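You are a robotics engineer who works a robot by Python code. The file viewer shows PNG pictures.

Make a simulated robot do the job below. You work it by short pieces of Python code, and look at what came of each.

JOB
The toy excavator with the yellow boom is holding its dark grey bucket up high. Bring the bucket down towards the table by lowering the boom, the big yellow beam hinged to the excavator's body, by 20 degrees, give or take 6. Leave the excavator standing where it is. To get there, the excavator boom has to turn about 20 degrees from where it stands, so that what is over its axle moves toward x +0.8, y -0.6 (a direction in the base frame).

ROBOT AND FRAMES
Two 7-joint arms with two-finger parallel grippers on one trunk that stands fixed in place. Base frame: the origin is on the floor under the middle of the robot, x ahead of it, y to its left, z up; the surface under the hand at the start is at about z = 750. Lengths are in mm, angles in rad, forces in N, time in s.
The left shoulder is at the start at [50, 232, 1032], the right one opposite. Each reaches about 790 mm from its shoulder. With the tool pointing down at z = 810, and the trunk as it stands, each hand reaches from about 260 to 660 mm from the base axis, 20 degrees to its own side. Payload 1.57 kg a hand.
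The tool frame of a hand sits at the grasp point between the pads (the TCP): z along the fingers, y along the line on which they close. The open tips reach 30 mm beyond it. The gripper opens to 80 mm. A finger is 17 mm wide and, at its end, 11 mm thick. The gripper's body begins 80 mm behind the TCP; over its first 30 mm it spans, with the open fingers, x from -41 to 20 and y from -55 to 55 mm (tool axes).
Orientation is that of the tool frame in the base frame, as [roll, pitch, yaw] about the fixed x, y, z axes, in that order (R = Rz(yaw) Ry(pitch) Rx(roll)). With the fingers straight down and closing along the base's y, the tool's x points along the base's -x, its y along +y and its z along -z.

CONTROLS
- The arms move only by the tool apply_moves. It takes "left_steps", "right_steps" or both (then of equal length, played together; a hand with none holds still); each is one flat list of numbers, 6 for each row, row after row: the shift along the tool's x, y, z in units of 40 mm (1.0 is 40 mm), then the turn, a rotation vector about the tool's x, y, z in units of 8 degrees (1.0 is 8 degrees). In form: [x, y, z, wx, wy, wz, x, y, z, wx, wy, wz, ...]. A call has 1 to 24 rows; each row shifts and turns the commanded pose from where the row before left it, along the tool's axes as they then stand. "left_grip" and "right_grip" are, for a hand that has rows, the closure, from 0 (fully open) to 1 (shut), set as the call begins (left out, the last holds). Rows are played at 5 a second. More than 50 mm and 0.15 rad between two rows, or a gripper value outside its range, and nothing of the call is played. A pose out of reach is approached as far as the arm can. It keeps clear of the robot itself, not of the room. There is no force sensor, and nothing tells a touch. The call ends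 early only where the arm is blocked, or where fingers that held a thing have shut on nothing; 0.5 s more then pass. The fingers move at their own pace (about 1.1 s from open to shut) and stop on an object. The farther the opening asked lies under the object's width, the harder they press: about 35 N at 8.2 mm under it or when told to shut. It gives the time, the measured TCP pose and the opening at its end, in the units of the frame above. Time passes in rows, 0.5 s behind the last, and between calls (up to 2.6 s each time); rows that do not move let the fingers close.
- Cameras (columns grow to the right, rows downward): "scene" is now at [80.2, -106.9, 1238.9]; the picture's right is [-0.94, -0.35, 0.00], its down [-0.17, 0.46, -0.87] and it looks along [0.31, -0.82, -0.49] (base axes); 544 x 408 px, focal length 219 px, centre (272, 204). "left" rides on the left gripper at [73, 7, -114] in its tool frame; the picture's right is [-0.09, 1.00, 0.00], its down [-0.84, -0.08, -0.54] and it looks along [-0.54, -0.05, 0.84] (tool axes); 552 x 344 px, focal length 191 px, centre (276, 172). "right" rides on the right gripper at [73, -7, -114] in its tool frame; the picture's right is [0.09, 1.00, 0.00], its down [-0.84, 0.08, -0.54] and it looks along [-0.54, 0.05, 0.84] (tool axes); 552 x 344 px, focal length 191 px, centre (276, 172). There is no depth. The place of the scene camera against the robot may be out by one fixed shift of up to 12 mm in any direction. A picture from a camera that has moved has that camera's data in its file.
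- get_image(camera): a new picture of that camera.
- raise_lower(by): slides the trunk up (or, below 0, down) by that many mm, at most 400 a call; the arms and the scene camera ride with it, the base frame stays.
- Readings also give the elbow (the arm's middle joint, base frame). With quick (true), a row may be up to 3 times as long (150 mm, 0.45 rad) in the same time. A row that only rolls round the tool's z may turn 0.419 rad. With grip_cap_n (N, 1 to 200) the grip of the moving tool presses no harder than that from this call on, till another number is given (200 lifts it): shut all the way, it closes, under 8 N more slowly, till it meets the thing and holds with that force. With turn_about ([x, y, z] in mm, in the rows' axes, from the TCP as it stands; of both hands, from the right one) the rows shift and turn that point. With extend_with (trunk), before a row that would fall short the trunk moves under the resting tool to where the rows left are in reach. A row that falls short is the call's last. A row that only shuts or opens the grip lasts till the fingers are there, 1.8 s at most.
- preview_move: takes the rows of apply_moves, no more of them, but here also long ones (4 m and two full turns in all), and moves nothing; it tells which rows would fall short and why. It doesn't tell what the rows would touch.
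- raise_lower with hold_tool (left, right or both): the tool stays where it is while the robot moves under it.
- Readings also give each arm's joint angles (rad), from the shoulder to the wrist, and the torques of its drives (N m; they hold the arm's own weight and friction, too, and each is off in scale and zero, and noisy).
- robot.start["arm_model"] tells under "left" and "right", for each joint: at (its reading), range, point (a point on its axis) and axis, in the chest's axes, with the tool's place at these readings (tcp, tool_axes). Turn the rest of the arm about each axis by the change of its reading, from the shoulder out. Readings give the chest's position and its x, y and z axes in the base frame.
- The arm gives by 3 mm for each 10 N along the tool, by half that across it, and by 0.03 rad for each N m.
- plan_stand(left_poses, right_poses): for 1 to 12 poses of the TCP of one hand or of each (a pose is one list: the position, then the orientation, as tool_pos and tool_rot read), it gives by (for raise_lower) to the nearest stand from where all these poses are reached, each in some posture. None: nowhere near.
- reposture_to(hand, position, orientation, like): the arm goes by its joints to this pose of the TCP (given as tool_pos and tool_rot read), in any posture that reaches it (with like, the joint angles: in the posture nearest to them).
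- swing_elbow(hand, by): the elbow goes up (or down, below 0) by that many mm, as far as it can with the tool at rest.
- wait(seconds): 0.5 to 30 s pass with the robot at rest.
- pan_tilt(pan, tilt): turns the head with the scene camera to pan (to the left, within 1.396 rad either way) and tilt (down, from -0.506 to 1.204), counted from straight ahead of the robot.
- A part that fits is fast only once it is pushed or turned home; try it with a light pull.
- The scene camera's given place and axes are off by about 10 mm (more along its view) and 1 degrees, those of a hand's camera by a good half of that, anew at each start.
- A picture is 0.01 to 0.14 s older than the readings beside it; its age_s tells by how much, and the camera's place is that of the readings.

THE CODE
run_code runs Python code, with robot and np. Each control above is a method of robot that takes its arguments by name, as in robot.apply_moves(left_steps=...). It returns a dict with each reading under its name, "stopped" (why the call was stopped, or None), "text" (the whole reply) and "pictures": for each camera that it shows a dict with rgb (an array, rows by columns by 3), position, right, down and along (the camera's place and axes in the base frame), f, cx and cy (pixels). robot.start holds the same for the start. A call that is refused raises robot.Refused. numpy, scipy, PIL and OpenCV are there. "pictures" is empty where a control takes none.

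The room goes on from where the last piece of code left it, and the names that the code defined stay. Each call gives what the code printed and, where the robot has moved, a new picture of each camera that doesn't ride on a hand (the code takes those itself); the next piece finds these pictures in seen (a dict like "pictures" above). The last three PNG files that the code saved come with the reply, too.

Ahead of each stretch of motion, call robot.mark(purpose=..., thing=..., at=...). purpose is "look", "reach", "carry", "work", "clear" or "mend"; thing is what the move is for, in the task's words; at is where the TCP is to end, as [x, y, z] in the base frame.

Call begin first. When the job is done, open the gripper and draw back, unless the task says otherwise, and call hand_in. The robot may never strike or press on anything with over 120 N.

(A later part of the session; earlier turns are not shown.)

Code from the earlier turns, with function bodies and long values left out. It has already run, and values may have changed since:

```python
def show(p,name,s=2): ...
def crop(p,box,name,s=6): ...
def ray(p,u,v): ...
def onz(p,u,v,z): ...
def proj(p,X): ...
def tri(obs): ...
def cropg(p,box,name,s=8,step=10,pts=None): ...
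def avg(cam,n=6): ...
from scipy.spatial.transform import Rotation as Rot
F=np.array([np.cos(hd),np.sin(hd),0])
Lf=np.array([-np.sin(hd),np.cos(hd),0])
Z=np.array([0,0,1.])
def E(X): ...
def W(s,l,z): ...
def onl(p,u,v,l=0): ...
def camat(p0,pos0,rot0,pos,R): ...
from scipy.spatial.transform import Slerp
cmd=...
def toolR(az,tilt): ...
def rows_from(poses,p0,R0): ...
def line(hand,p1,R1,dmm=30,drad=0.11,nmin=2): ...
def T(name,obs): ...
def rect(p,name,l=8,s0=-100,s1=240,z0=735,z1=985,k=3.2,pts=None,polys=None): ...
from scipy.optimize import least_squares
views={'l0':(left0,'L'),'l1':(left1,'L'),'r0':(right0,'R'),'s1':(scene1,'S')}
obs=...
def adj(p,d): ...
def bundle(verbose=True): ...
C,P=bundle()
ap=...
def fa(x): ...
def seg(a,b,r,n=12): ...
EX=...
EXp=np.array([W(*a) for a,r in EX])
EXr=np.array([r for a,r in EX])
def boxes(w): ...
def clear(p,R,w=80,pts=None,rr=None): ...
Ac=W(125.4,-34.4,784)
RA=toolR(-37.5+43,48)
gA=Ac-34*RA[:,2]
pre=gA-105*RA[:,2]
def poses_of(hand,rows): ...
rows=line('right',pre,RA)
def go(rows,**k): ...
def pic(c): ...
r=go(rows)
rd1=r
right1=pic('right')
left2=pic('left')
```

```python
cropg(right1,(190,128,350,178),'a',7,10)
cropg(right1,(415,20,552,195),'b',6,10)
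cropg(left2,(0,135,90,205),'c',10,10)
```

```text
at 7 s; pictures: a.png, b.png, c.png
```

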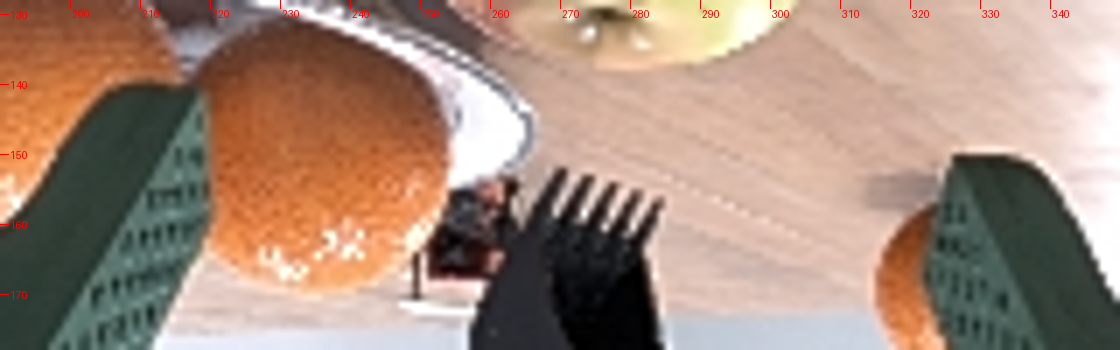

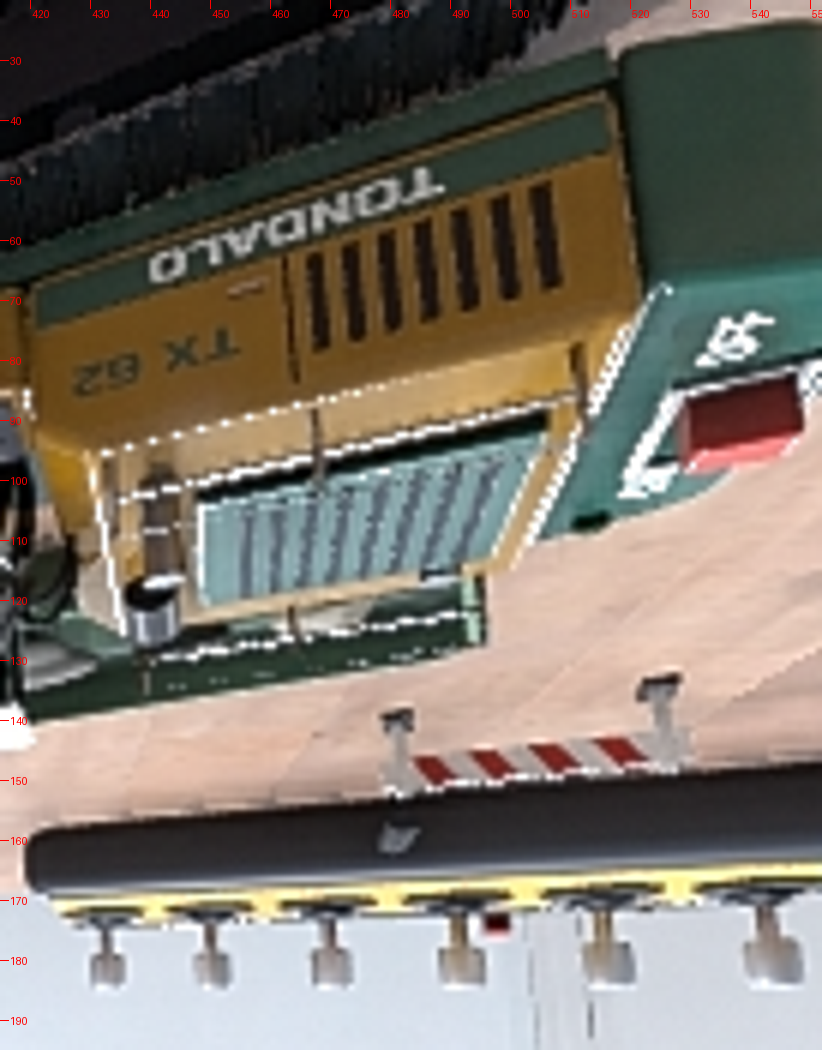

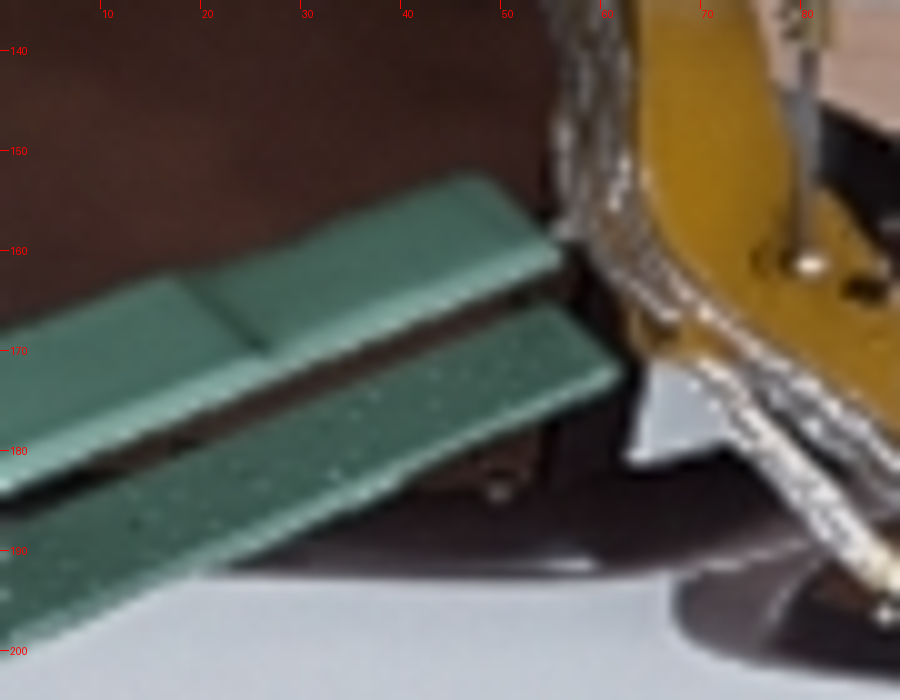

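```python
views['r1']=(right1,'R')
for n,uv in dict(T1=(270.3,151.8),T2=(274.3,152.9),T3=(277.7,154),T4=(281,155),T5=(284.5,156),top=(305,254),roofRL=(406.3,146),stem=(277,130.5),L6t=(432.7,184),L1t=(544.5,184)).items():
    if n!='roofRL': obs[n]['r1']=uv
obs['roofRR']['r1']=(421.5,143.5); obs['roofRL']['r1']=(417.5,137)
obs.pop('lampL');obs.pop('stem')
for n in('roofRR','roofRL','roofFL','roofFR'): print(n,proj(right1,P[n]))
```

```text
roofRR [409.82 135.9 ]
roofRL [414.01 142.53]
roofFL [371.64 148.77]
roofFR [365.55 144.13]
at 7 s; pictures: none, as the robot has not moved
```

```python
obs['roofRR']['r1']=(417.5,137); obs['roofRL']['r1']=(421,143.5)
def toolpt(rd,hand,x): return np.array(rd[hand+'_tool_pos'])+Rot.from_euler('xyz',rd[hand+'_tool_rot']).as_matrix()@np.array(x,float)
known=[('r1',toolpt(rd1,'right',x),uv) for x,uv in [((8.5,-40,30),(218.5,140)),((-8.5,-40,30),(220.3,159)),((8.5,40,30),(326,150)),((-8.5,40,30),(321.5,167))]]
known+=[('l1',toolpt(rd1,'right',x),uv) for x,uv in [((8.5,-40,30),(54,164.8)),((-8.5,-40,30),(62.5,172)),((-8.5,40,30),(57,161))]]
known+=[('l1',toolpt(rd1,'left',x),uv) for x,uv in [((8.5,-40,30),(223,144)),((-8.5,-40,30),(228,161)),((8.5,40,30),(333,133)),((-8.5,40,30),(331,152))]]
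for v,X,uv in known: print(v,proj(views[v][0],X)-uv)
def bundle(verbose=True):
    names=list(obs); vn=list(views); cn=['L','R','S']
    X0=np.concatenate([tri([(views[v][0],*uv) for v,uv in obs[n].items()])[0] for n in names])
    nv=len(vn)
    def cams(x):
        return {v:adj(adj(views[v][0],x[6*cn.index(views[v][1]):][:6]),x[18+6*i:][:6]) for i,v in enumerate(vn)}
    def f(x):
        C=cams(x);P=x[18+6*nv:].reshape(-1,3);r=[]
        for n,X in zip(names,P):
            for v,uv in obs[n].items(): r+=list((proj(C[v],X)-uv)/0.5)
        for v,X,uv in known: r+=list((proj(C[v],X)-uv)/1.0)
        r+=list(x[:6]/([3.5]*3+[.006]*3))+list(x[6:12]/([3.5]*3+[.006]*3))+list(x[12:18]/([7,7,10]+[.011]*3))
        for i in range(nv): r+=list(x[18+6*i:][:6]/([.6]*3+[.002]*3))
        return np.array(r)
    s=least_squares(f,np.r_[np.zeros(18+6*nv),X0],loss='soft_l1',x_scale='jac')
    C=cams(s.x);P=dict(zip(names,s.x[18+6*nv:].reshape(-1,3)))
    global mount; mount=dict(zip(cn,s.x[:18].reshape(3,6)))
    if verbose:
        print('mount',s.x[:18].reshape(3,6)*[1,1,1,57.3,57.3,57.3])
        for n in names: print(n,E(P[n]),{v:np.round(proj(C[v],P[n])-uv,1).tolist() for v,uv in obs[n].items()})
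        print([np.round(proj(C[v],X)-uv,1).tolist() for v,X,uv in known])
    return C,P
C,P=bundle()
ap['r1']=[(278,78),(264,80.5),(254,88),(248,98),(246.5,109),(249,121),(256,130),(266,135.5),(279,138),(292,136.5),(302,130),(307.5,120),(309,108),(306.5,96),(300,86),(290,80)]
s=least_squares(fa,[577,-650,784,37,35]);print(E(s.x[:3]),s.x[3:],np.round(s.fun,1)); apple=s.x
print('apple in tool',Rot.from_euler('xyz',rd1['right_tool_rot']).as_matrix().T@(apple[:3]-rd1['right_tool_pos']))
rect(C['r1'],'a',l=-10);rect(C['l1'],'b',l=4)
```

```text
r1 [ 7.15 -1.3 ]
r1 [ 6.34 -1.76]
r1 [-2.72 -3.02]
r1 [-2.63 -2.42]
l1 [ 5.85 -2.44]
l1 [ 3.87 -3.29]
l1 [ 5.5 -2.3]
l1 [ 2.21 -0.08]
l1 [1.84 0.9 ]
l1 [-9.14  2.41]
l1 [-8.02  2.32]
mount [[-2.03  0.78 14.13  0.42 -0.16  0.25]
 [ 0.92 -3.72 11.47 -0.38  0.09 -0.28]
 [ 2.59  6.31  7.    0.25  0.02 -0.01]]
T1 [145.52 -17.19 827.87] {'r0': [0.2, -0.3], 'l1': [0.1, -0.0], 'r1': [-0.1, 0.1]}
T2 [145.62  -9.42 827.42] {'r0': [0.4, 0.0], 'l1': [-0.1, -0.0], 'r1': [-0.2, 0.0]}
T3 [145.76  -2.28 827.21] {'r0': [0.1, 0.1], 'l1': [-0.4, -0.1], 's1': [-0.9, -0.3], 'r1': [-0.1, -0.0]}
T4 [146.15   5.37 826.97] {'r0': [-0.1, 0.1], 'l1': [-0.1, -0.2], 's1': [-0.3, -0.1], 'r1': [-0.0, 0.0]}
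T5 [146.33  13.03 827.04] {'r0': [0.2, 0.1], 'l1': [-0.0, -0.4], 's1': [0.1, 0.1], 'r1': [-0.2, 0.2]}
top [ 92.87  -0.04 949.32] {'r0': [-0.9, 2.2], 'l1': [-0.1, 0.2], 's1': [0.3, 0.1], 'r1': [0.4, -0.5]}
roofRL [-12.43  36.19 826.81] {'r0': [-0.0, -0.1], 'l0': [0.0, 0.2], 's1': [0.4, -0.1], 'l1': [0.1, -0.1], 'r1': [0.1, 0.0]}
roofFL [ 27.93  35.8  827.93] {'r0': [0.0, -0.2], 'l0': [0.1, -0.1], 's1': [-0.0, 0.0], 'l1': [0.1, 0.3]}
roofFR [ 27.62  12.77 828.33] {'l0': [-0.0, -0.2], 's1': [-0.1, 0.2], 'l1': [0.1, 0.2]}
roofRR [-12.68  12.3  827.28] {'r0': [-0.5, 0.2], 'l0': [0.2, -0.1], 's1': [-0.1, 0.1], 'l1': [-0.1, 0.4], 'r1': [0.1, -0.1]}
hoodRL [-64.67  31.68 809.33] {'r0': [0.5, -0.3], 'l0': [-0.3, -0.3], 'l1': [0.3, -0.0]}
grRL [-61.13  18.58 814.66] {'r0': [-0.2, 0.1], 'l0': [0.0, 0.6], 'l1': [-0.2, -0.2]}
mirror [ 27.99  39.01 820.27] {'r0': [-0.1, -0.4], 'l0': [0.2, 0.2], 'l1': [-0.2, 0.1], 's1': [-0.1, -0.1]}
orange [237.34 316.31 787.86] {'s1': [0.2, -0.1], 'r0': [0.1, -0.0], 'l1': [0.1, -0.0]}
L1b [-169.13  477.61  782.71] {'l0': [-0.0, 0.1], 's1': [0.1, 0.2], 'r0': [0.1, 0.0]}
L1t [-168.22  478.46  817.56] {'l0': [-0.1, 0.3], 's1': [-0.0, 0.2], 'r0': [-0.2, 0.1], 'r1': [0.1, -0.1]}
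L4b [-58.56 480.04 781.66] {'l0': [0.1, -0.1], 's1': [-0.0, -0.1], 'l1': [-0.0, 0.0]}
L6b [ 14.14 479.89 782.61] {'l0': [-0.1, 0.3], 's1': [0.1, -0.5], 'l1': [0.0, -0.4]}
L6t [ 13.1  479.54 816.6 ] {'l0': [-0.3, -0.3], 's1': [0.1, 0.0], 'l1': [0.3, -0.0], 'r1': [-0.2, 0.3]}
ant [-76.31 375.84 770.35] {'l0': [-0.0, -0.1], 's1': [-0.2, 0.2], 'l1': [-0.0, 0.1]}
[[1.2, -0.5], [0.8, 0.4], [-0.6, -1.0], [-1.2, 0.7], [0.9, -0.2], [-0.8, -0.9], [-0.3, -0.3], [0.6, -1.6], [0.8, 1.2], [-1.0, -0.6], [-0.3, 1.3]]
[122.   -32.26 780.97] [39.78 34.35] [ 0.1 -0.8 -0.  -0.2 -0.5 -0.3 -0.4 -1.1 -0.8  0.3 -0.2 -0.6 -1.5 -0.8
  0.4  1.8  1.8  1.8 -1.9  1.1  0.7 -0.1  0.8  0.4  1.   2.1  0.3  0.5
 -0.1 -0.6 -1.  -0.3 -0.5 -1.4 -1.1  0.8  1.1 -0.3 -1.2 -0.5  0.7  0.7]
apple in tool [  3.7    4.95 140.34]
at 7 s; pictures: a.png, b.png
```

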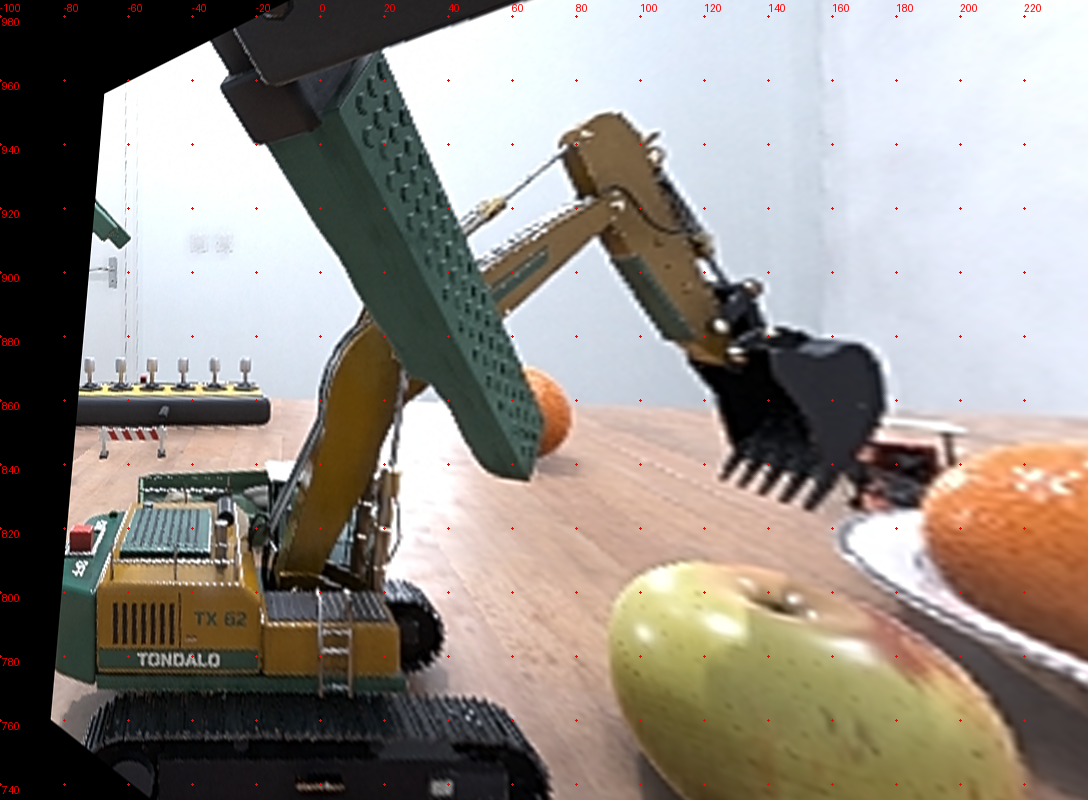

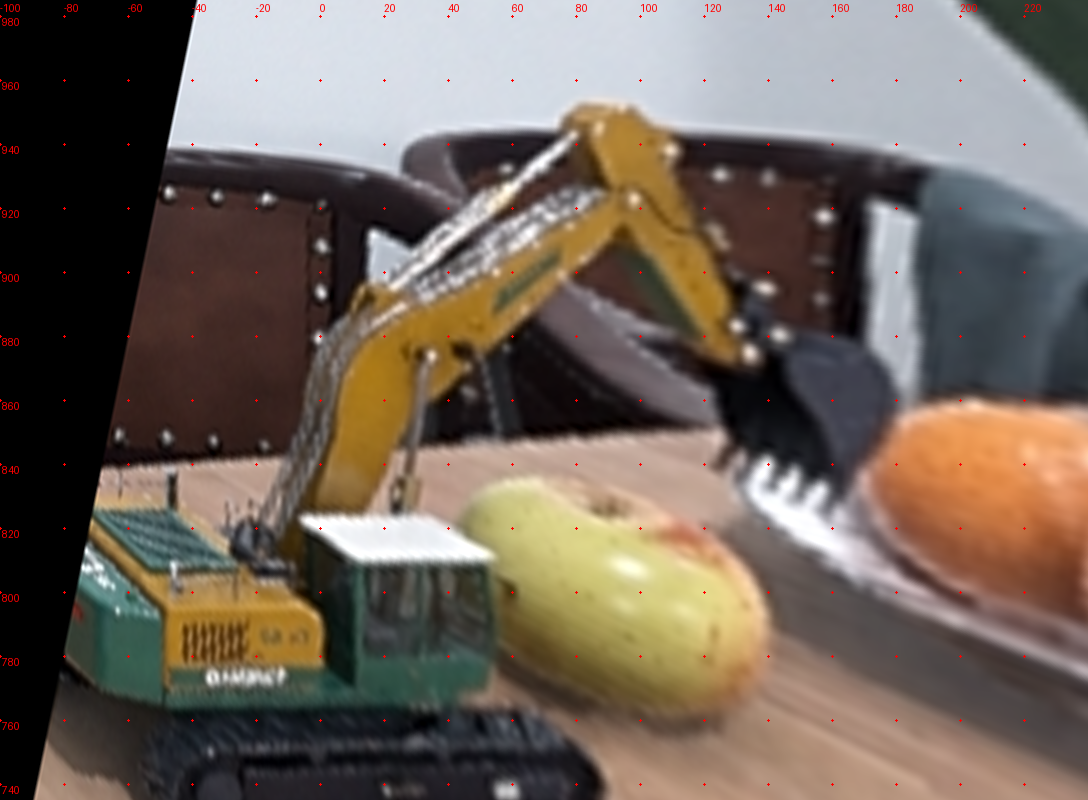

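```python
EX=seg((-6,-2,800),(15,-2,868),13)+seg((18,-2,872),(55,-2,896),13)+seg((55,-2,896),(94,-2,921),9)+seg((15,-2,895),(84,-2,944),4)+seg((90,-2,940),(128,-2,877),11)
EX+=seg((22,-15,790),(29,-15,875),4)+seg((22,11,790),(29,11,875),4)+seg((42,-12,877),(42,8,877),4)
for l in(-12,-2,8): EX+=seg((152,l,836),(163,l,865),8)+seg((163,l,865),(135,l,875),8)
for l in np.linspace(-30,26,6): EX+=seg((-80,l,805),(-25,l,805),10)+seg((-15,l,793),(14,l,793),8)
for l in(15,33): EX+=seg((-10,l,824),(26,l,824),5)
for l in(-37,33): EX+=seg((-62,l,760),(47,l,760),13)
EXp=np.array([W(*a) for a,r in EX]);EXr=np.array([r for a,r in EX])
Ac=apple[:3]+np.array([0,0,2.]); sh=np.array([50.5,-232,1031.]); dA=-8*F-26*Lf
for az in(43,46,49,52):
  for t in(48,52,56):
    R=toolR(-37.5+az,t);g=Ac-24*R[:,2]
    camz=(g+R@np.array([105,0,-110]))[2]
    print(az,t,[round(np.linalg.norm(g+d-210*R[:,2]-sh)) for d in(0,dA)],clear(g,R),round(camz))
```

```text
43 48 [568, 567] {'fL': 19.7, 'fR': 56.7, 'body': 12.1, 'wrist': 32.2, 'cam': 73.6} 795
43 52 [564, 564] {'fL': 20.1, 'fR': 57.1, 'body': 14.9, 'wrist': 37.3, 'cam': 71.9} 783
43 56 [562, 562] {'fL': 20.4, 'fR': 57.2, 'body': 18.2, 'wrist': 41.6, 'cam': 70.9} 771
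46 48 [575, 575] {'fL': 22.7, 'fR': 55.5, 'body': 15.8, 'wrist': 36.0, 'cam': 78.7} 795
46 52 [572, 572] {'fL': 23.2, 'fR': 56.0, 'body': 19.0, 'wrist': 41.4, 'cam': 77.3} 783
46 56 [570, 571] {'fL': 23.6, 'fR': 56.1, 'body': 22.3, 'wrist': 46.0, 'cam': 76.4} 771
49 48 [583, 583] {'fL': 25.7, 'fR': 54.4, 'body': 19.3, 'wrist': 39.7, 'cam': 83.8} 795
49 52 [581, 581] {'fL': 26.0, 'fR': 54.8, 'body': 23.1, 'wrist': 45.5, 'cam': 82.6} 783
49 56 [579, 580] {'fL': 26.4, 'fR': 55.0, 'body': 26.6, 'wrist': 50.3, 'cam': 81.9} 771
52 48 [591, 591] {'fL': 28.4, 'fR': 53.2, 'body': 23.0, 'wrist': 43.5, 'cam': 89.0} 795
52 52 [590, 590] {'fL': 27.4, 'fR': 53.6, 'body': 27.2, 'wrist': 49.6, 'cam': 88.0} 783
52 56 [589, 589] {'fL': 25.5, 'fR': 53.8, 'body': 30.9, 'wrist': 54.8, 'cam': 86.8} 771
at 7 s; pictures: none, as the robot has not moved
```

```python
RA=toolR(-37.5+44,50);gA=Ac-24*RA[:,2];p1=gA-36*RA[:,2]
rows=line('right',p1,RA,dmm=16)
print([min(clear(p,R).values()) for p,R in poses_of('right',rows)])
print(robot.preview_move(right_steps=rows+[0,0,.9,0,0,0])['text'])
robot.mark(purpose="reach",thing="apple that lies in the bucket's way down",at=gA.tolist())
rd2=go(rows)
right2=pic('right');left3=pic('left');show(right2,'a',2);cropg(left3,(10,70,200,240),'b',5);cropg(right2,(200,70,350,200),'c',7)
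```

```text
[24.0, 22.2, 21.6, 21.1, 20.9]
every row is in reach
stopped None cmd [ 88.94 -64.19 821.54] meas [ 89.52 -64.92 822.8 ] rot err [0.04 0.32 0.25] w 79.9
[1.742, 0.661, 2.241, 0.777, 1.826, 1.155, 1.386] [11.83, -2.94, -2.12, -2.91, 0.51, 0.04, -0.04] elbow [271.9, -424.7, 1056.5] chest [0.5, 0.1, 1031.1]
at 8 s; pictures: scene, a.png, b.png, c.png
```

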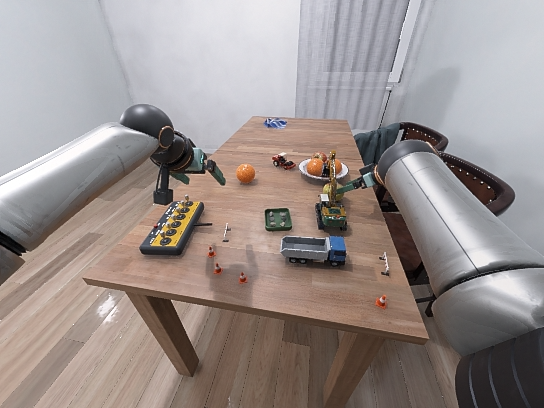

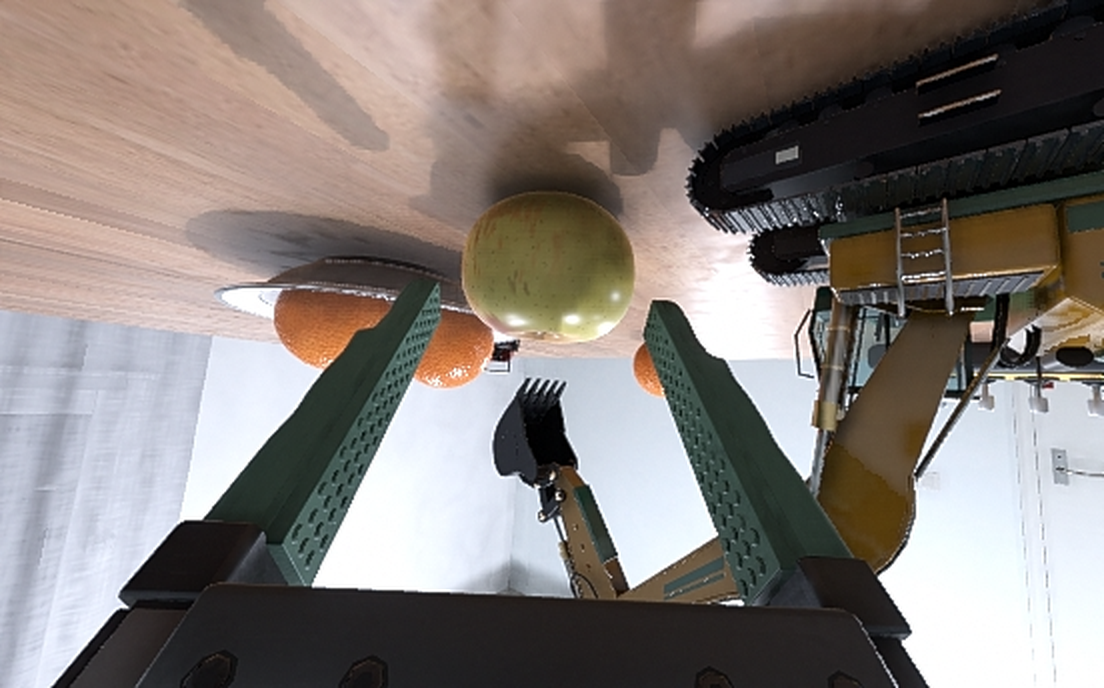

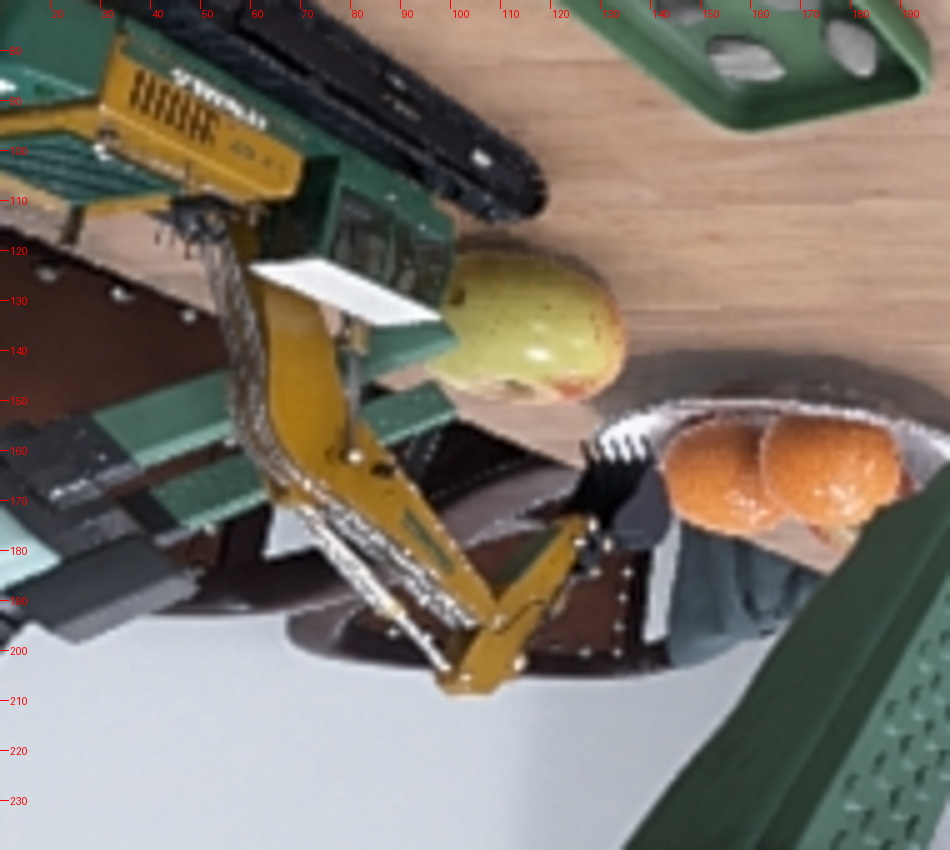

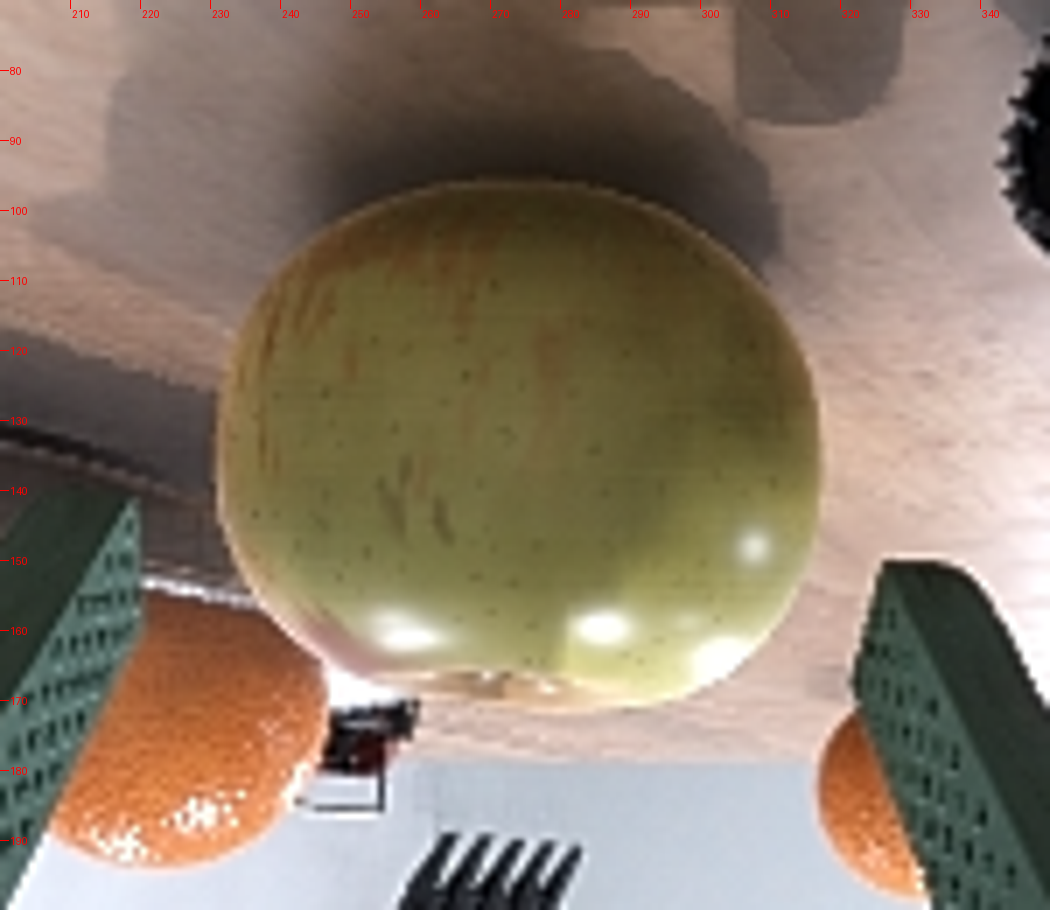

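```python
views['r2']=(right2,'R')
for n,uv in dict(T1=(264.7,188.8),T2=(269.7,189.2),T3=(274.2,189.6),T4=(278.3,190),T5=(282.5,190.5),L6t=(493.5,206)).items(): obs[n]['r2']=uv
obs['top'].pop('r0')
C,P=bundle(False);print({k:v*[1,1,1,57.3,57.3,57.3] for k,v in mount.items()});print([E(P[n]) for n in('T1','T3','T5','roofRR')])
ap['r2']=[(200+x/7,70+y/7) for x,y in [(520,179),(400,195),(300,255),(240,340),(215,450),(225,550),(275,630),(360,683),(480,703),(600,713),(700,688),(775,620),(815,530),(823,440),(800,340),(740,258),(640,197)]]
s=least_squares(fa,[577,-650,784,37,35]);print(E(s.x[:3]),s.x[3:],np.round(s.fun[-17:],1)); apple=s.x
Rm=Rot.from_euler('xyz',rd2['right_tool_rot']).as_matrix();pm=np.array(rd2['right_tool_pos'])
print('apple in tool',Rm.T@(apple[:3]-pm))
for uv in [(218.5,140),(220.3,159),(326,150),(321.5,167)]:
    o,d=ray(C['r2'],*uv);o=Rm.T@(o-pm);d=Rm.T@d;print(o+d*(30-o[2])/d[2])
rect(C['r2'],'a',l=-9,s0=-60,s1=140,z0=750,z1=930,k=5);
```

```text
{'L': array([-2.08,  0.89, 14.23,  0.48, -0.16,  0.21]), 'R': array([ 1.08, -3.93, 12.03, -0.37,  0.06, -0.31]), 'S': array([ 2.94,  6.4 ,  6.86,  0.25, -0.  , -0.05])}
[array([145.34, -16.94, 827.7 ]), array([145.67,  -2.22, 827.25]), array([146.55,  12.89, 827.1 ]), array([-12.69,  12.23, 827.34])]
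[122.04 -32.17 780.84] [39.78 33.94] [-0.3  0.  -0.3 -0.9 -0.9  0.6  0.9 -0.6 -3.6 -1.4  0.6  0.1 -0.9 -1.1
 -0.3  0.3  0.3]
apple in tool [ 2.14  1.   62.33]
[  9.22 -40.83  30.  ]
[ -6.92 -40.51  30.  ]
[ 8.99 40.3  30.  ]
[-6.29 40.32 30.  ]
at 8 s; pictures: a.png
```

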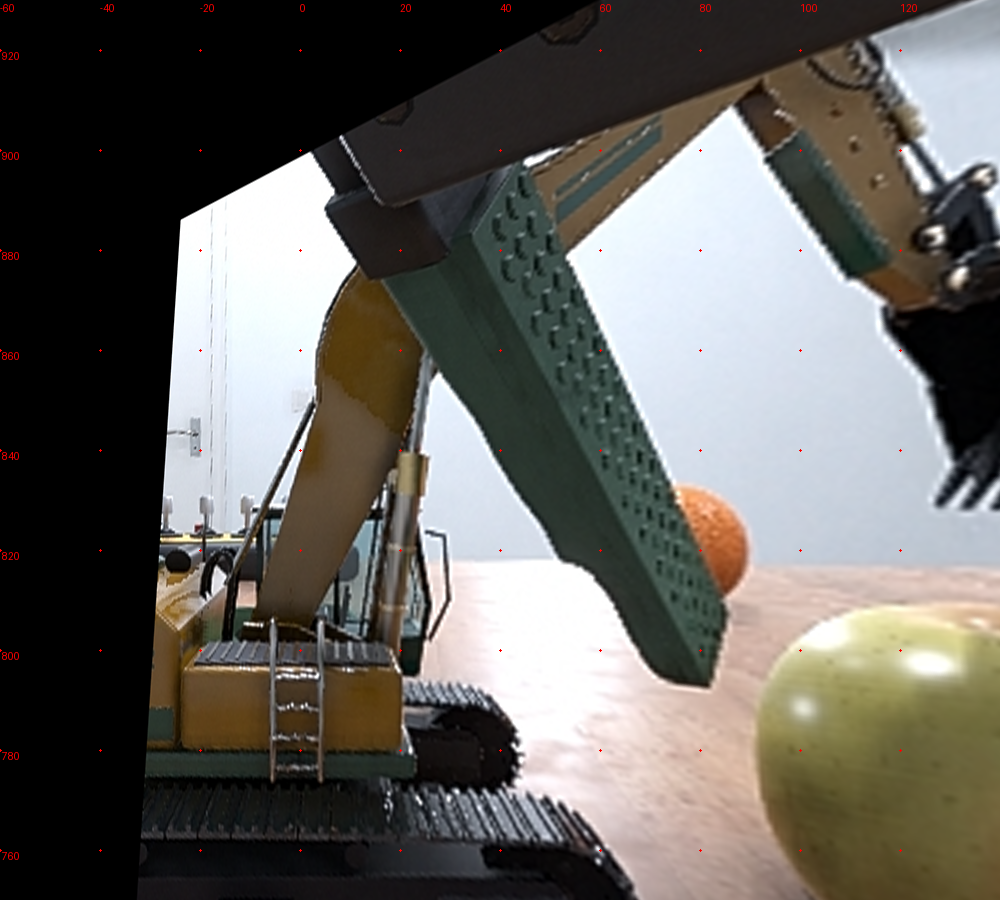

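```python
gA=cmd['right'][0]+RA@np.array([0.5,1.1,38.5])
robot.mark(purpose="reach",thing="apple that lies in the bucket's way down",at=gA.tolist())
rd3=go(line('right',gA,RA,dmm=9))
right3=pic('right');left4=pic('left');show(right3,'a',2);cropg(left4,(10,70,200,240),'b',5)
```

```text
stopped None cmd [109.16 -43.13 796.41] meas [109.12 -41.68 796.6 ] rot err [ 0.04 -0.02 -0.04] w 79.9
[1.492, 0.668, 2.173, 0.527, 2.046, 1.122, 1.513] [12.18, 1.25, -1.67, -2.12, 0.43, 0.13, -0.01] elbow [270.2, -429.0, 1009.7] chest [0.1, -0.1, 1041.1]
at 10 s; pictures: scene, a.png, b.png
```

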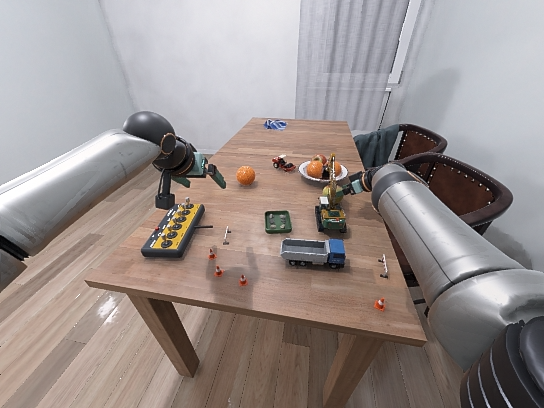

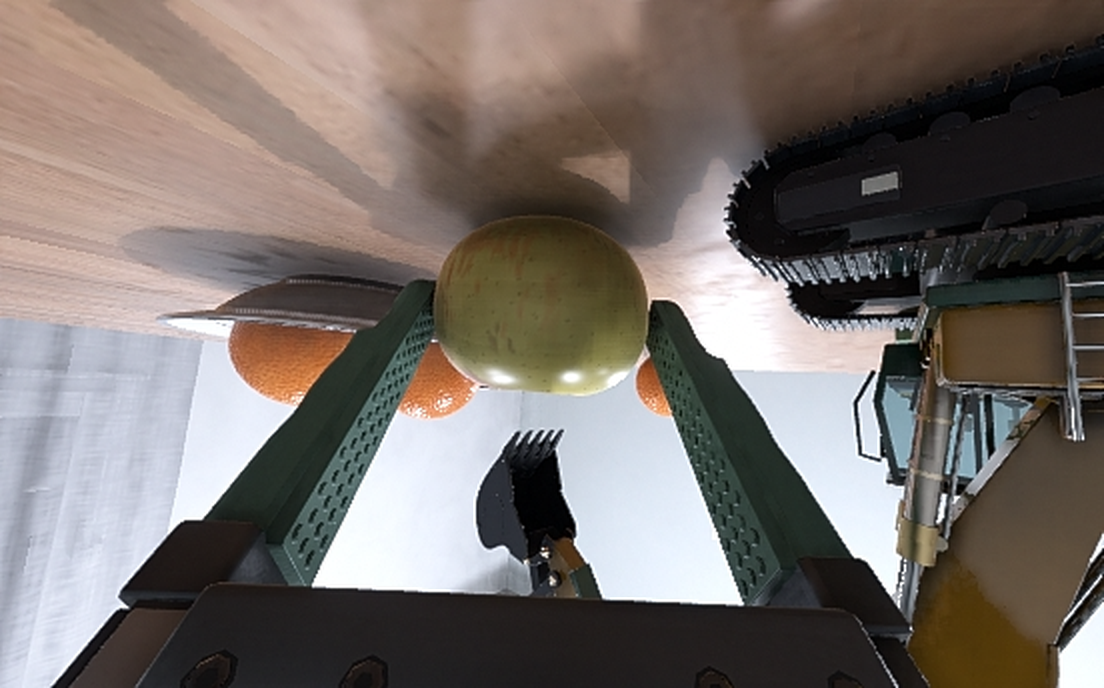

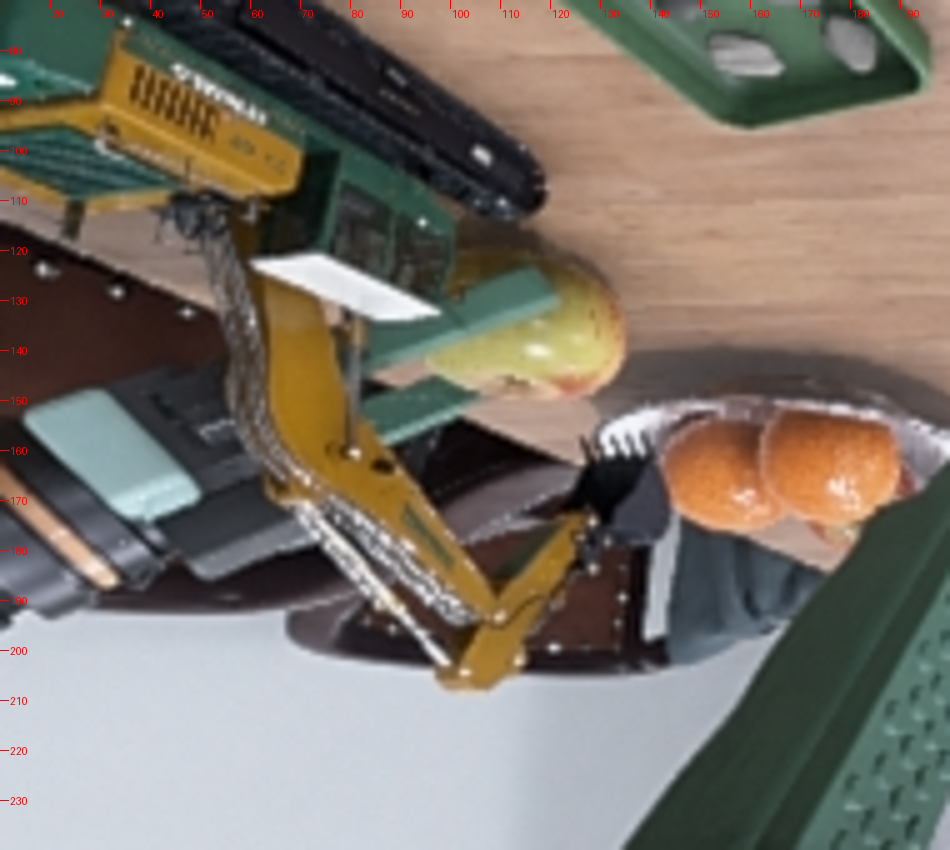

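```python
gB=gA+dA
robot.mark(purpose="carry",thing="apple, just out of the bucket's way",at=gB.tolist())
r=go([0]*6,right_grip=1.0,grip_cap_n=12)
if 68<r['right_gripper_width']<79.5:
    ps=[(gA+dA*a+Z*h,RA) for a,h in [(0.05,2.5),(0.25,4),(0.55,4.5),(0.82,4),(0.97,2),(1,0)]]
    rd4=go(rows_from(ps,*cmd['right']))
right4=pic('right');left5=pic('left');show(right4,'a',2);cropg(left5,(10,70,200,240),'b',5)
```

```text
stopped None cmd [109.16 -43.13 796.41] meas [109.69 -42.26 795.3 ] rot err [ 0.04 -0.02 -0.04] w 76.6
[1.494, 0.672, 2.173, 0.522, 2.042, 1.122, 1.517] [11.78, 0.76, -1.81, -2.26, 0.38, -0.04, 0.02] elbow [266.1, -426.7, 1012.0] chest [-0.3, 1.5, 1040.3]
stopped None cmd [101.16 -69.13 796.41] meas [101.39 -67.91 796.  ] rot err [ 0.05  0.1  -0.08] w 76.5
[1.497, 0.712, 2.173, 0.538, 2.042, 1.162, 1.482] [11.9, 0.31, -1.42, -2.51, 0.9, 0.01, -0.04] elbow [258.4, -435.4, 1013.3] chest [-0.2, 1.4, 1040.3]
at 12 s; pictures: scene, a.png, b.png
```

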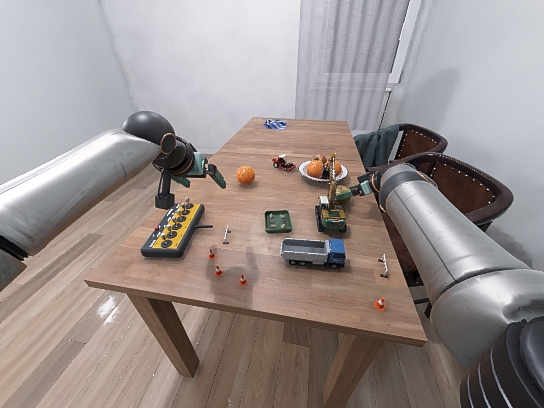

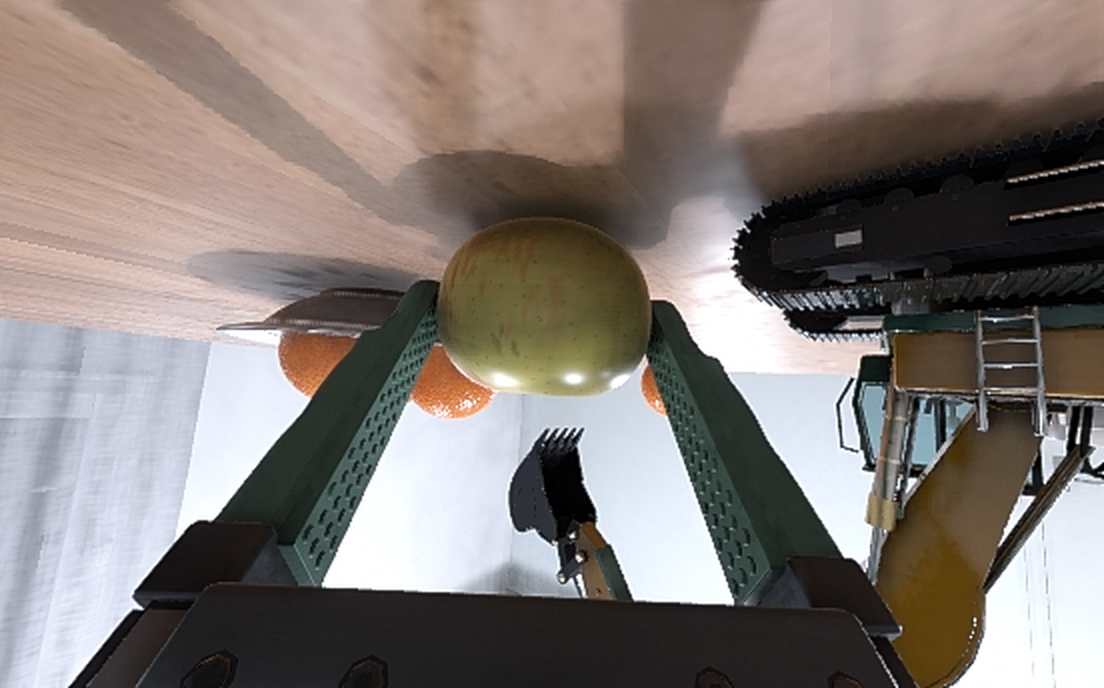

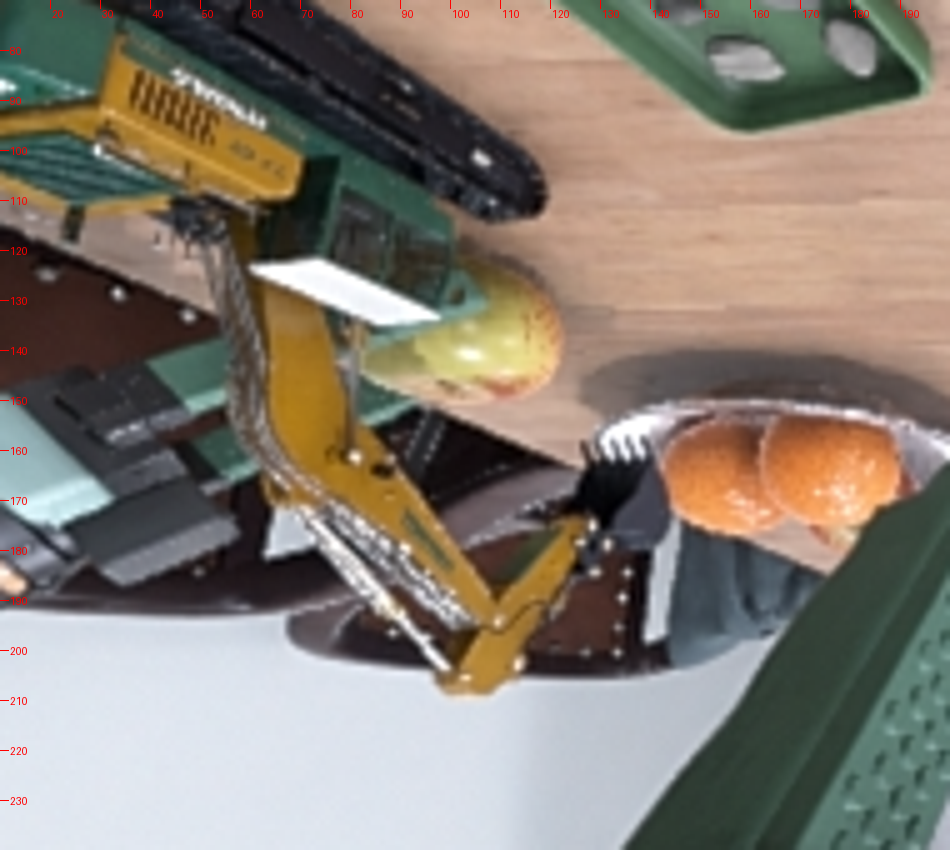

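```python
H=W(-5,-1.5,799);G=W(60,-1.5,895);RB=toolR(-37.5,45);gG=G-15*RB[:,2];preG=G-85*RB[:,2]
back=gB-60*RA[:,2]
rowsA=rows_from([(gB,RA)]+[(gB-d*RA[:,2],RA) for d in(4,12,24,40,60)],*cmd['right'])
def bez(c,t): return (1-t)**3*c[0]+3*(1-t)**2*t*c[1]+3*(1-t)*t*t*c[2]+t**3*c[3]
cp=[back,back-60*RA[:,2]+15*Z,preG-75*Lf+15*Z,preG]
sl=Slerp([0,1],Rot.from_matrix([RA,RB]))
ts=np.arange(1,11)/10; ts=.6*ts+.4*(3*ts**2-2*ts**3)
psB=[(bez(cp,t),sl(min(1,t)).as_matrix()) for t in ts]
rowsB=rows_from(psB,back,RA)
for p,R in psB: print(E(p),clear(p,R,80)['fL'],clear(p,R,44))
print(np.abs(np.array(rowsB).reshape(-1,6)).max(0))
print(robot.preview_move(right_steps=rowsA+rowsB)['text'])
```

```text
[  61.01 -106.56  846.8 ] 34.6 {'fL': 51.6, 'fR': 92.0, 'body': 89.6, 'wrist': 116.8, 'cam': 139.2}
[  52.06 -109.91  862.61] 33.9 {'fL': 51.6, 'fR': 102.3, 'body': 96.8, 'wrist': 125.6, 'cam': 143.7}
[  41.93 -109.07  881.39] 30.4 {'fL': 47.8, 'fR': 103.0, 'body': 104.6, 'wrist': 134.7, 'cam': 143.3}
[  31.48 -102.93  901.47] 26.0 {'fL': 42.1, 'fR': 95.5, 'body': 112.3, 'wrist': 142.8, 'cam': 140.5}
[ 21.6  -91.38 920.75] 24.8 {'fL': 37.0, 'fR': 86.8, 'body': 117.8, 'wrist': 148.6, 'cam': 139.2}
[ 13.13 -75.27 937.11] 17.9 {'fL': 30.1, 'fR': 77.7, 'body': 122.7, 'wrist': 153.3, 'cam': 140.3}
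[  6.67 -56.18 948.89] 20.2 {'fL': 23.2, 'fR': 68.2, 'body': 127.4, 'wrist': 157.3, 'cam': 143.7}
[  2.49 -36.11 955.34] 25.6 {'fL': 24.0, 'fR': 54.9, 'body': 130.6, 'wrist': 160.1, 'cam': 148.3}
[  0.42 -17.21 956.88] 35.0 {'fL': 25.8, 'fR': 41.3, 'body': 131.1, 'wrist': 160.5, 'cam': 150.7}
[ -0.1  -1.5 955.1] 44.7 {'fL': 31.2, 'fR': 30.5, 'body': 129.7, 'wrist': 159.2, 'cam': 150.3}
[0.3  0.51 0.45 0.48 0.07 0.44]
every row is in reach
at 12 s; pictures: scene
```

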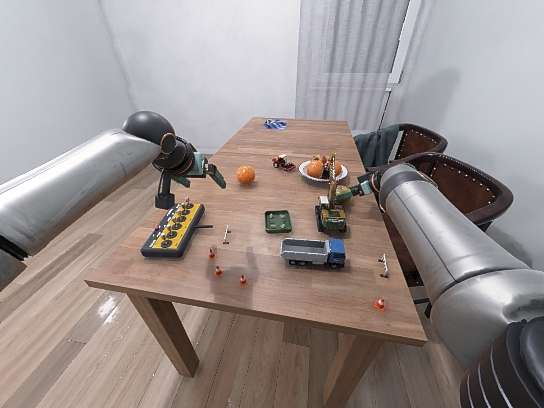

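```python
robot.mark(purpose="clear",thing="apple",at=back.tolist())
r=go([0]*6,right_grip=0.0)
assert r['right_gripper_width']>79
r=go(rowsA[6:]); assert r['stopped'] is None
right5=pic('right'); rd5=r
robot.mark(purpose="reach",thing="excavator boom",at=gG.tolist())
rd6=go(rowsB,right_grip=0.45)
right6=pic('right');left6=pic('left');show(right5,'a',2);show(right6,'b',2);cropg(left6,(0,60,200,240),'c',5)
```

```text
stopped None cmd [101.16 -69.13 796.41] meas [101.51 -67.57 796.5 ] rot err [ 0.05  0.1  -0.08] w 79.4
[1.496, 0.714, 2.173, 0.534, 2.042, 1.162, 1.484] [10.99, 1.21, -1.68, -2.24, 0.45, -0.03, 0.0] elbow [260.1, -435.8, 1012.4] chest [-0.4, 1.6, 1040.4]
stopped None cmd [  68.09 -101.06  834.98] meas [ 67.77 -99.   834.4 ] rot err [ 0.17  0.1  -0.08] w 79.4
[1.707, 0.649, 2.068, 0.88, 2.005, 1.309, 1.316] [10.9, -2.1, -3.01, -2.5, 0.42, 0.16, 0.05] elbow [272.9, -423.3, 1061.7] chest [-0.2, 1.5, 1040.3]
stopped None cmd [ -0.1  -1.5 955.1] meas [  0.65  -0.51 954.1 ] rot err [-0.11 -0.15 -0.08] w 46.6
[2.005, -0.215, 1.824, 1.717, 1.855, 0.867, 2.068] [11.91, -2.05, -5.26, -1.9, 0.4, -0.45, 0.01] elbow [319.1, -188.3, 1150.9] chest [0.8, -0.4, 1034.3]
at 16 s; pictures: scene, a.png, b.png, c.png
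```

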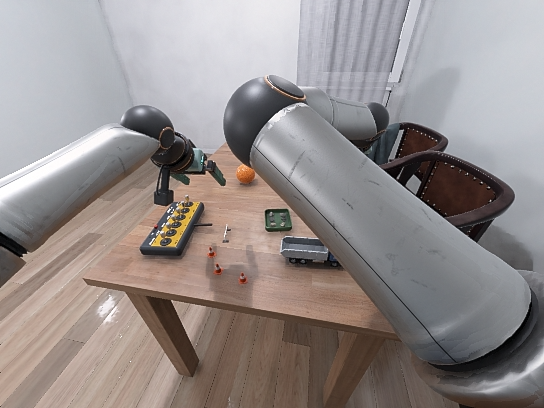

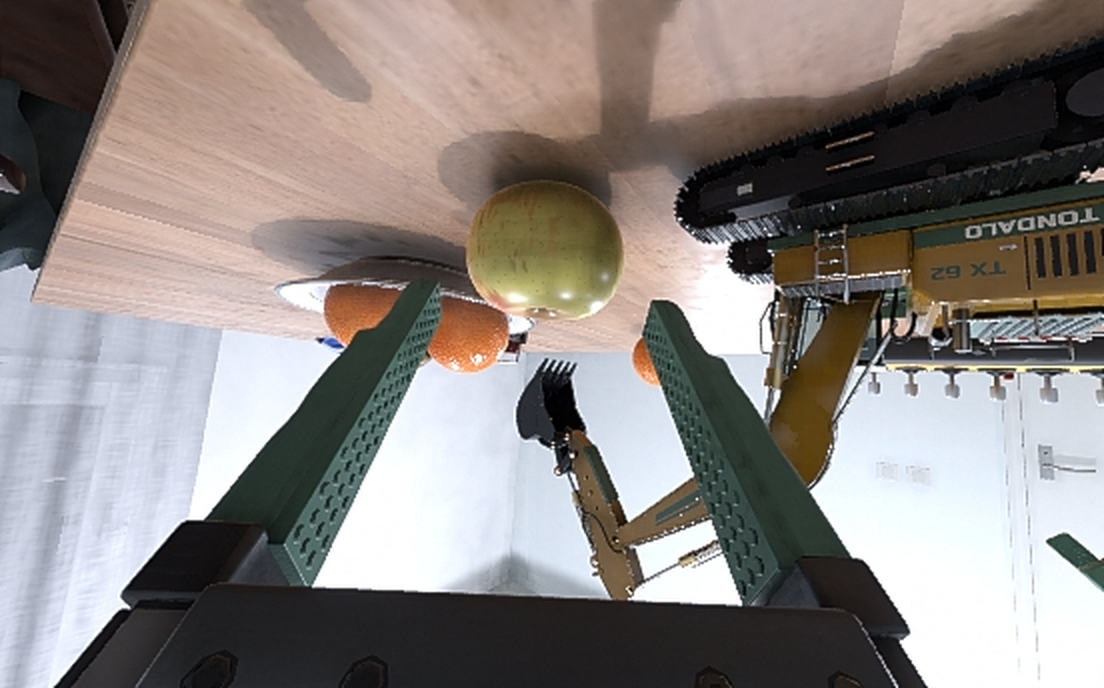

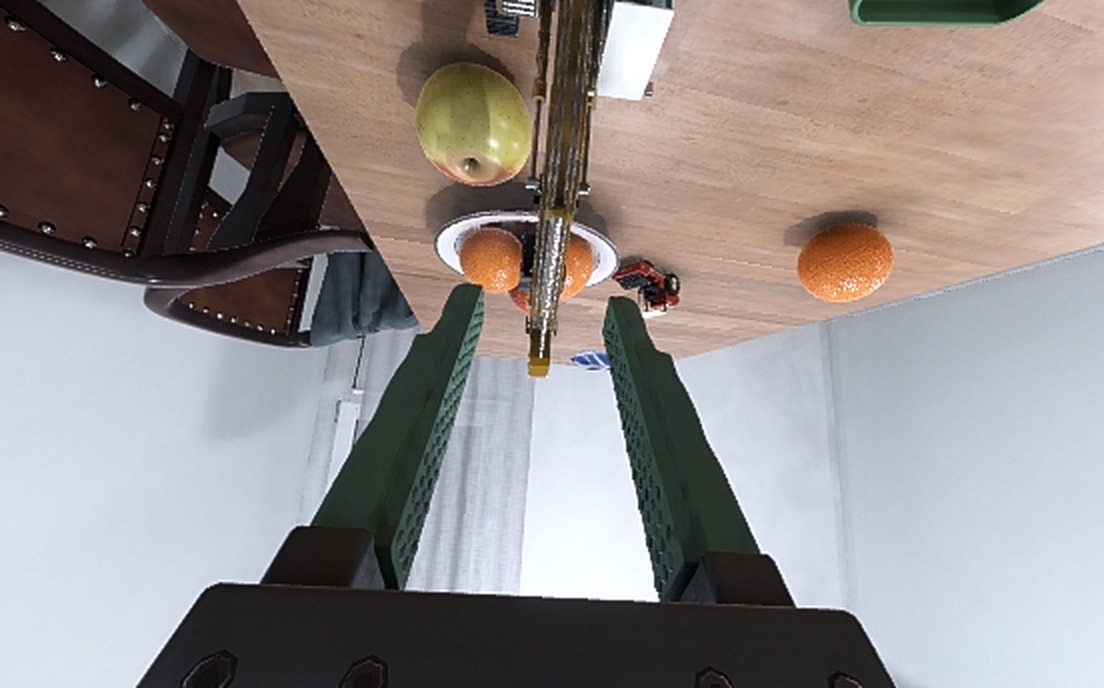

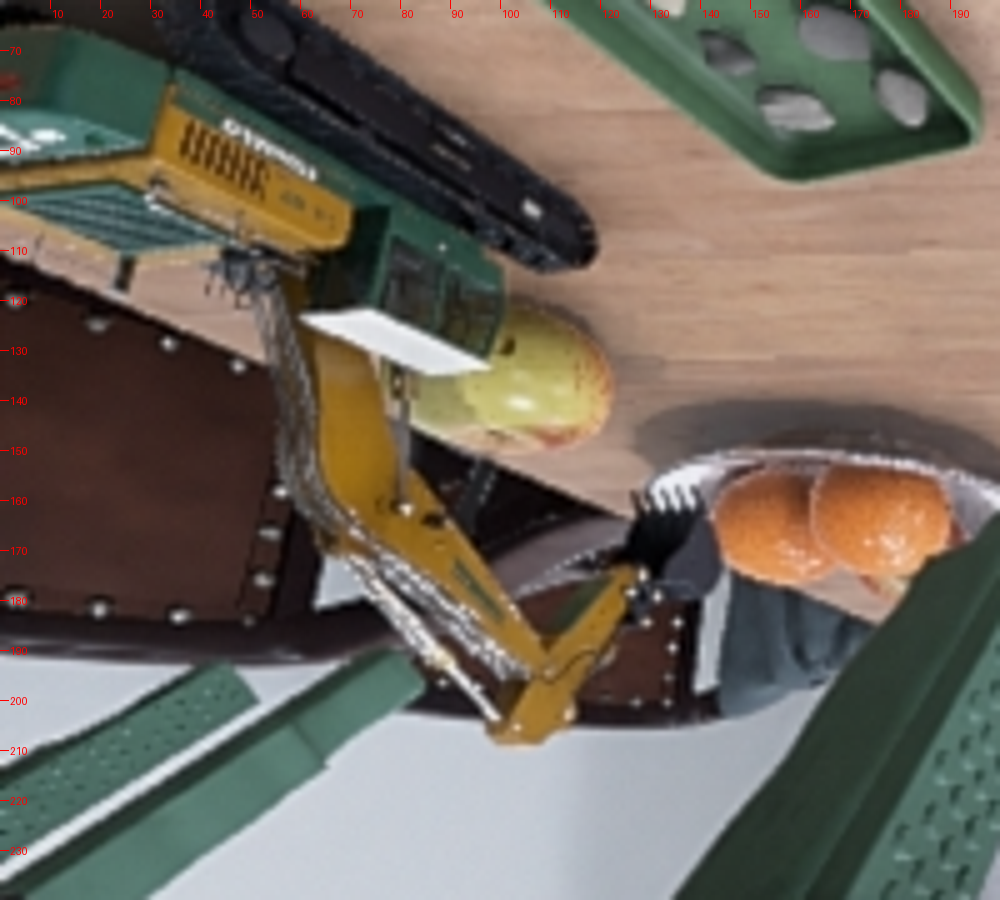

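```python
c6=adj(right6,mount['R'])
cropg(c6,(230,0,330,200),'a',5,10,pts=[W(84,-1.5,946),W(93.5,-1.5,922),W(15,-1.5,895),W(30,-1.5,875),W(-5,-1.5,825),W(28,35.8,828)])
cropg(c6,(250,80,310,200),'b',9,5)
```

```text
at 16 s; pictures: a.png, b.png
```

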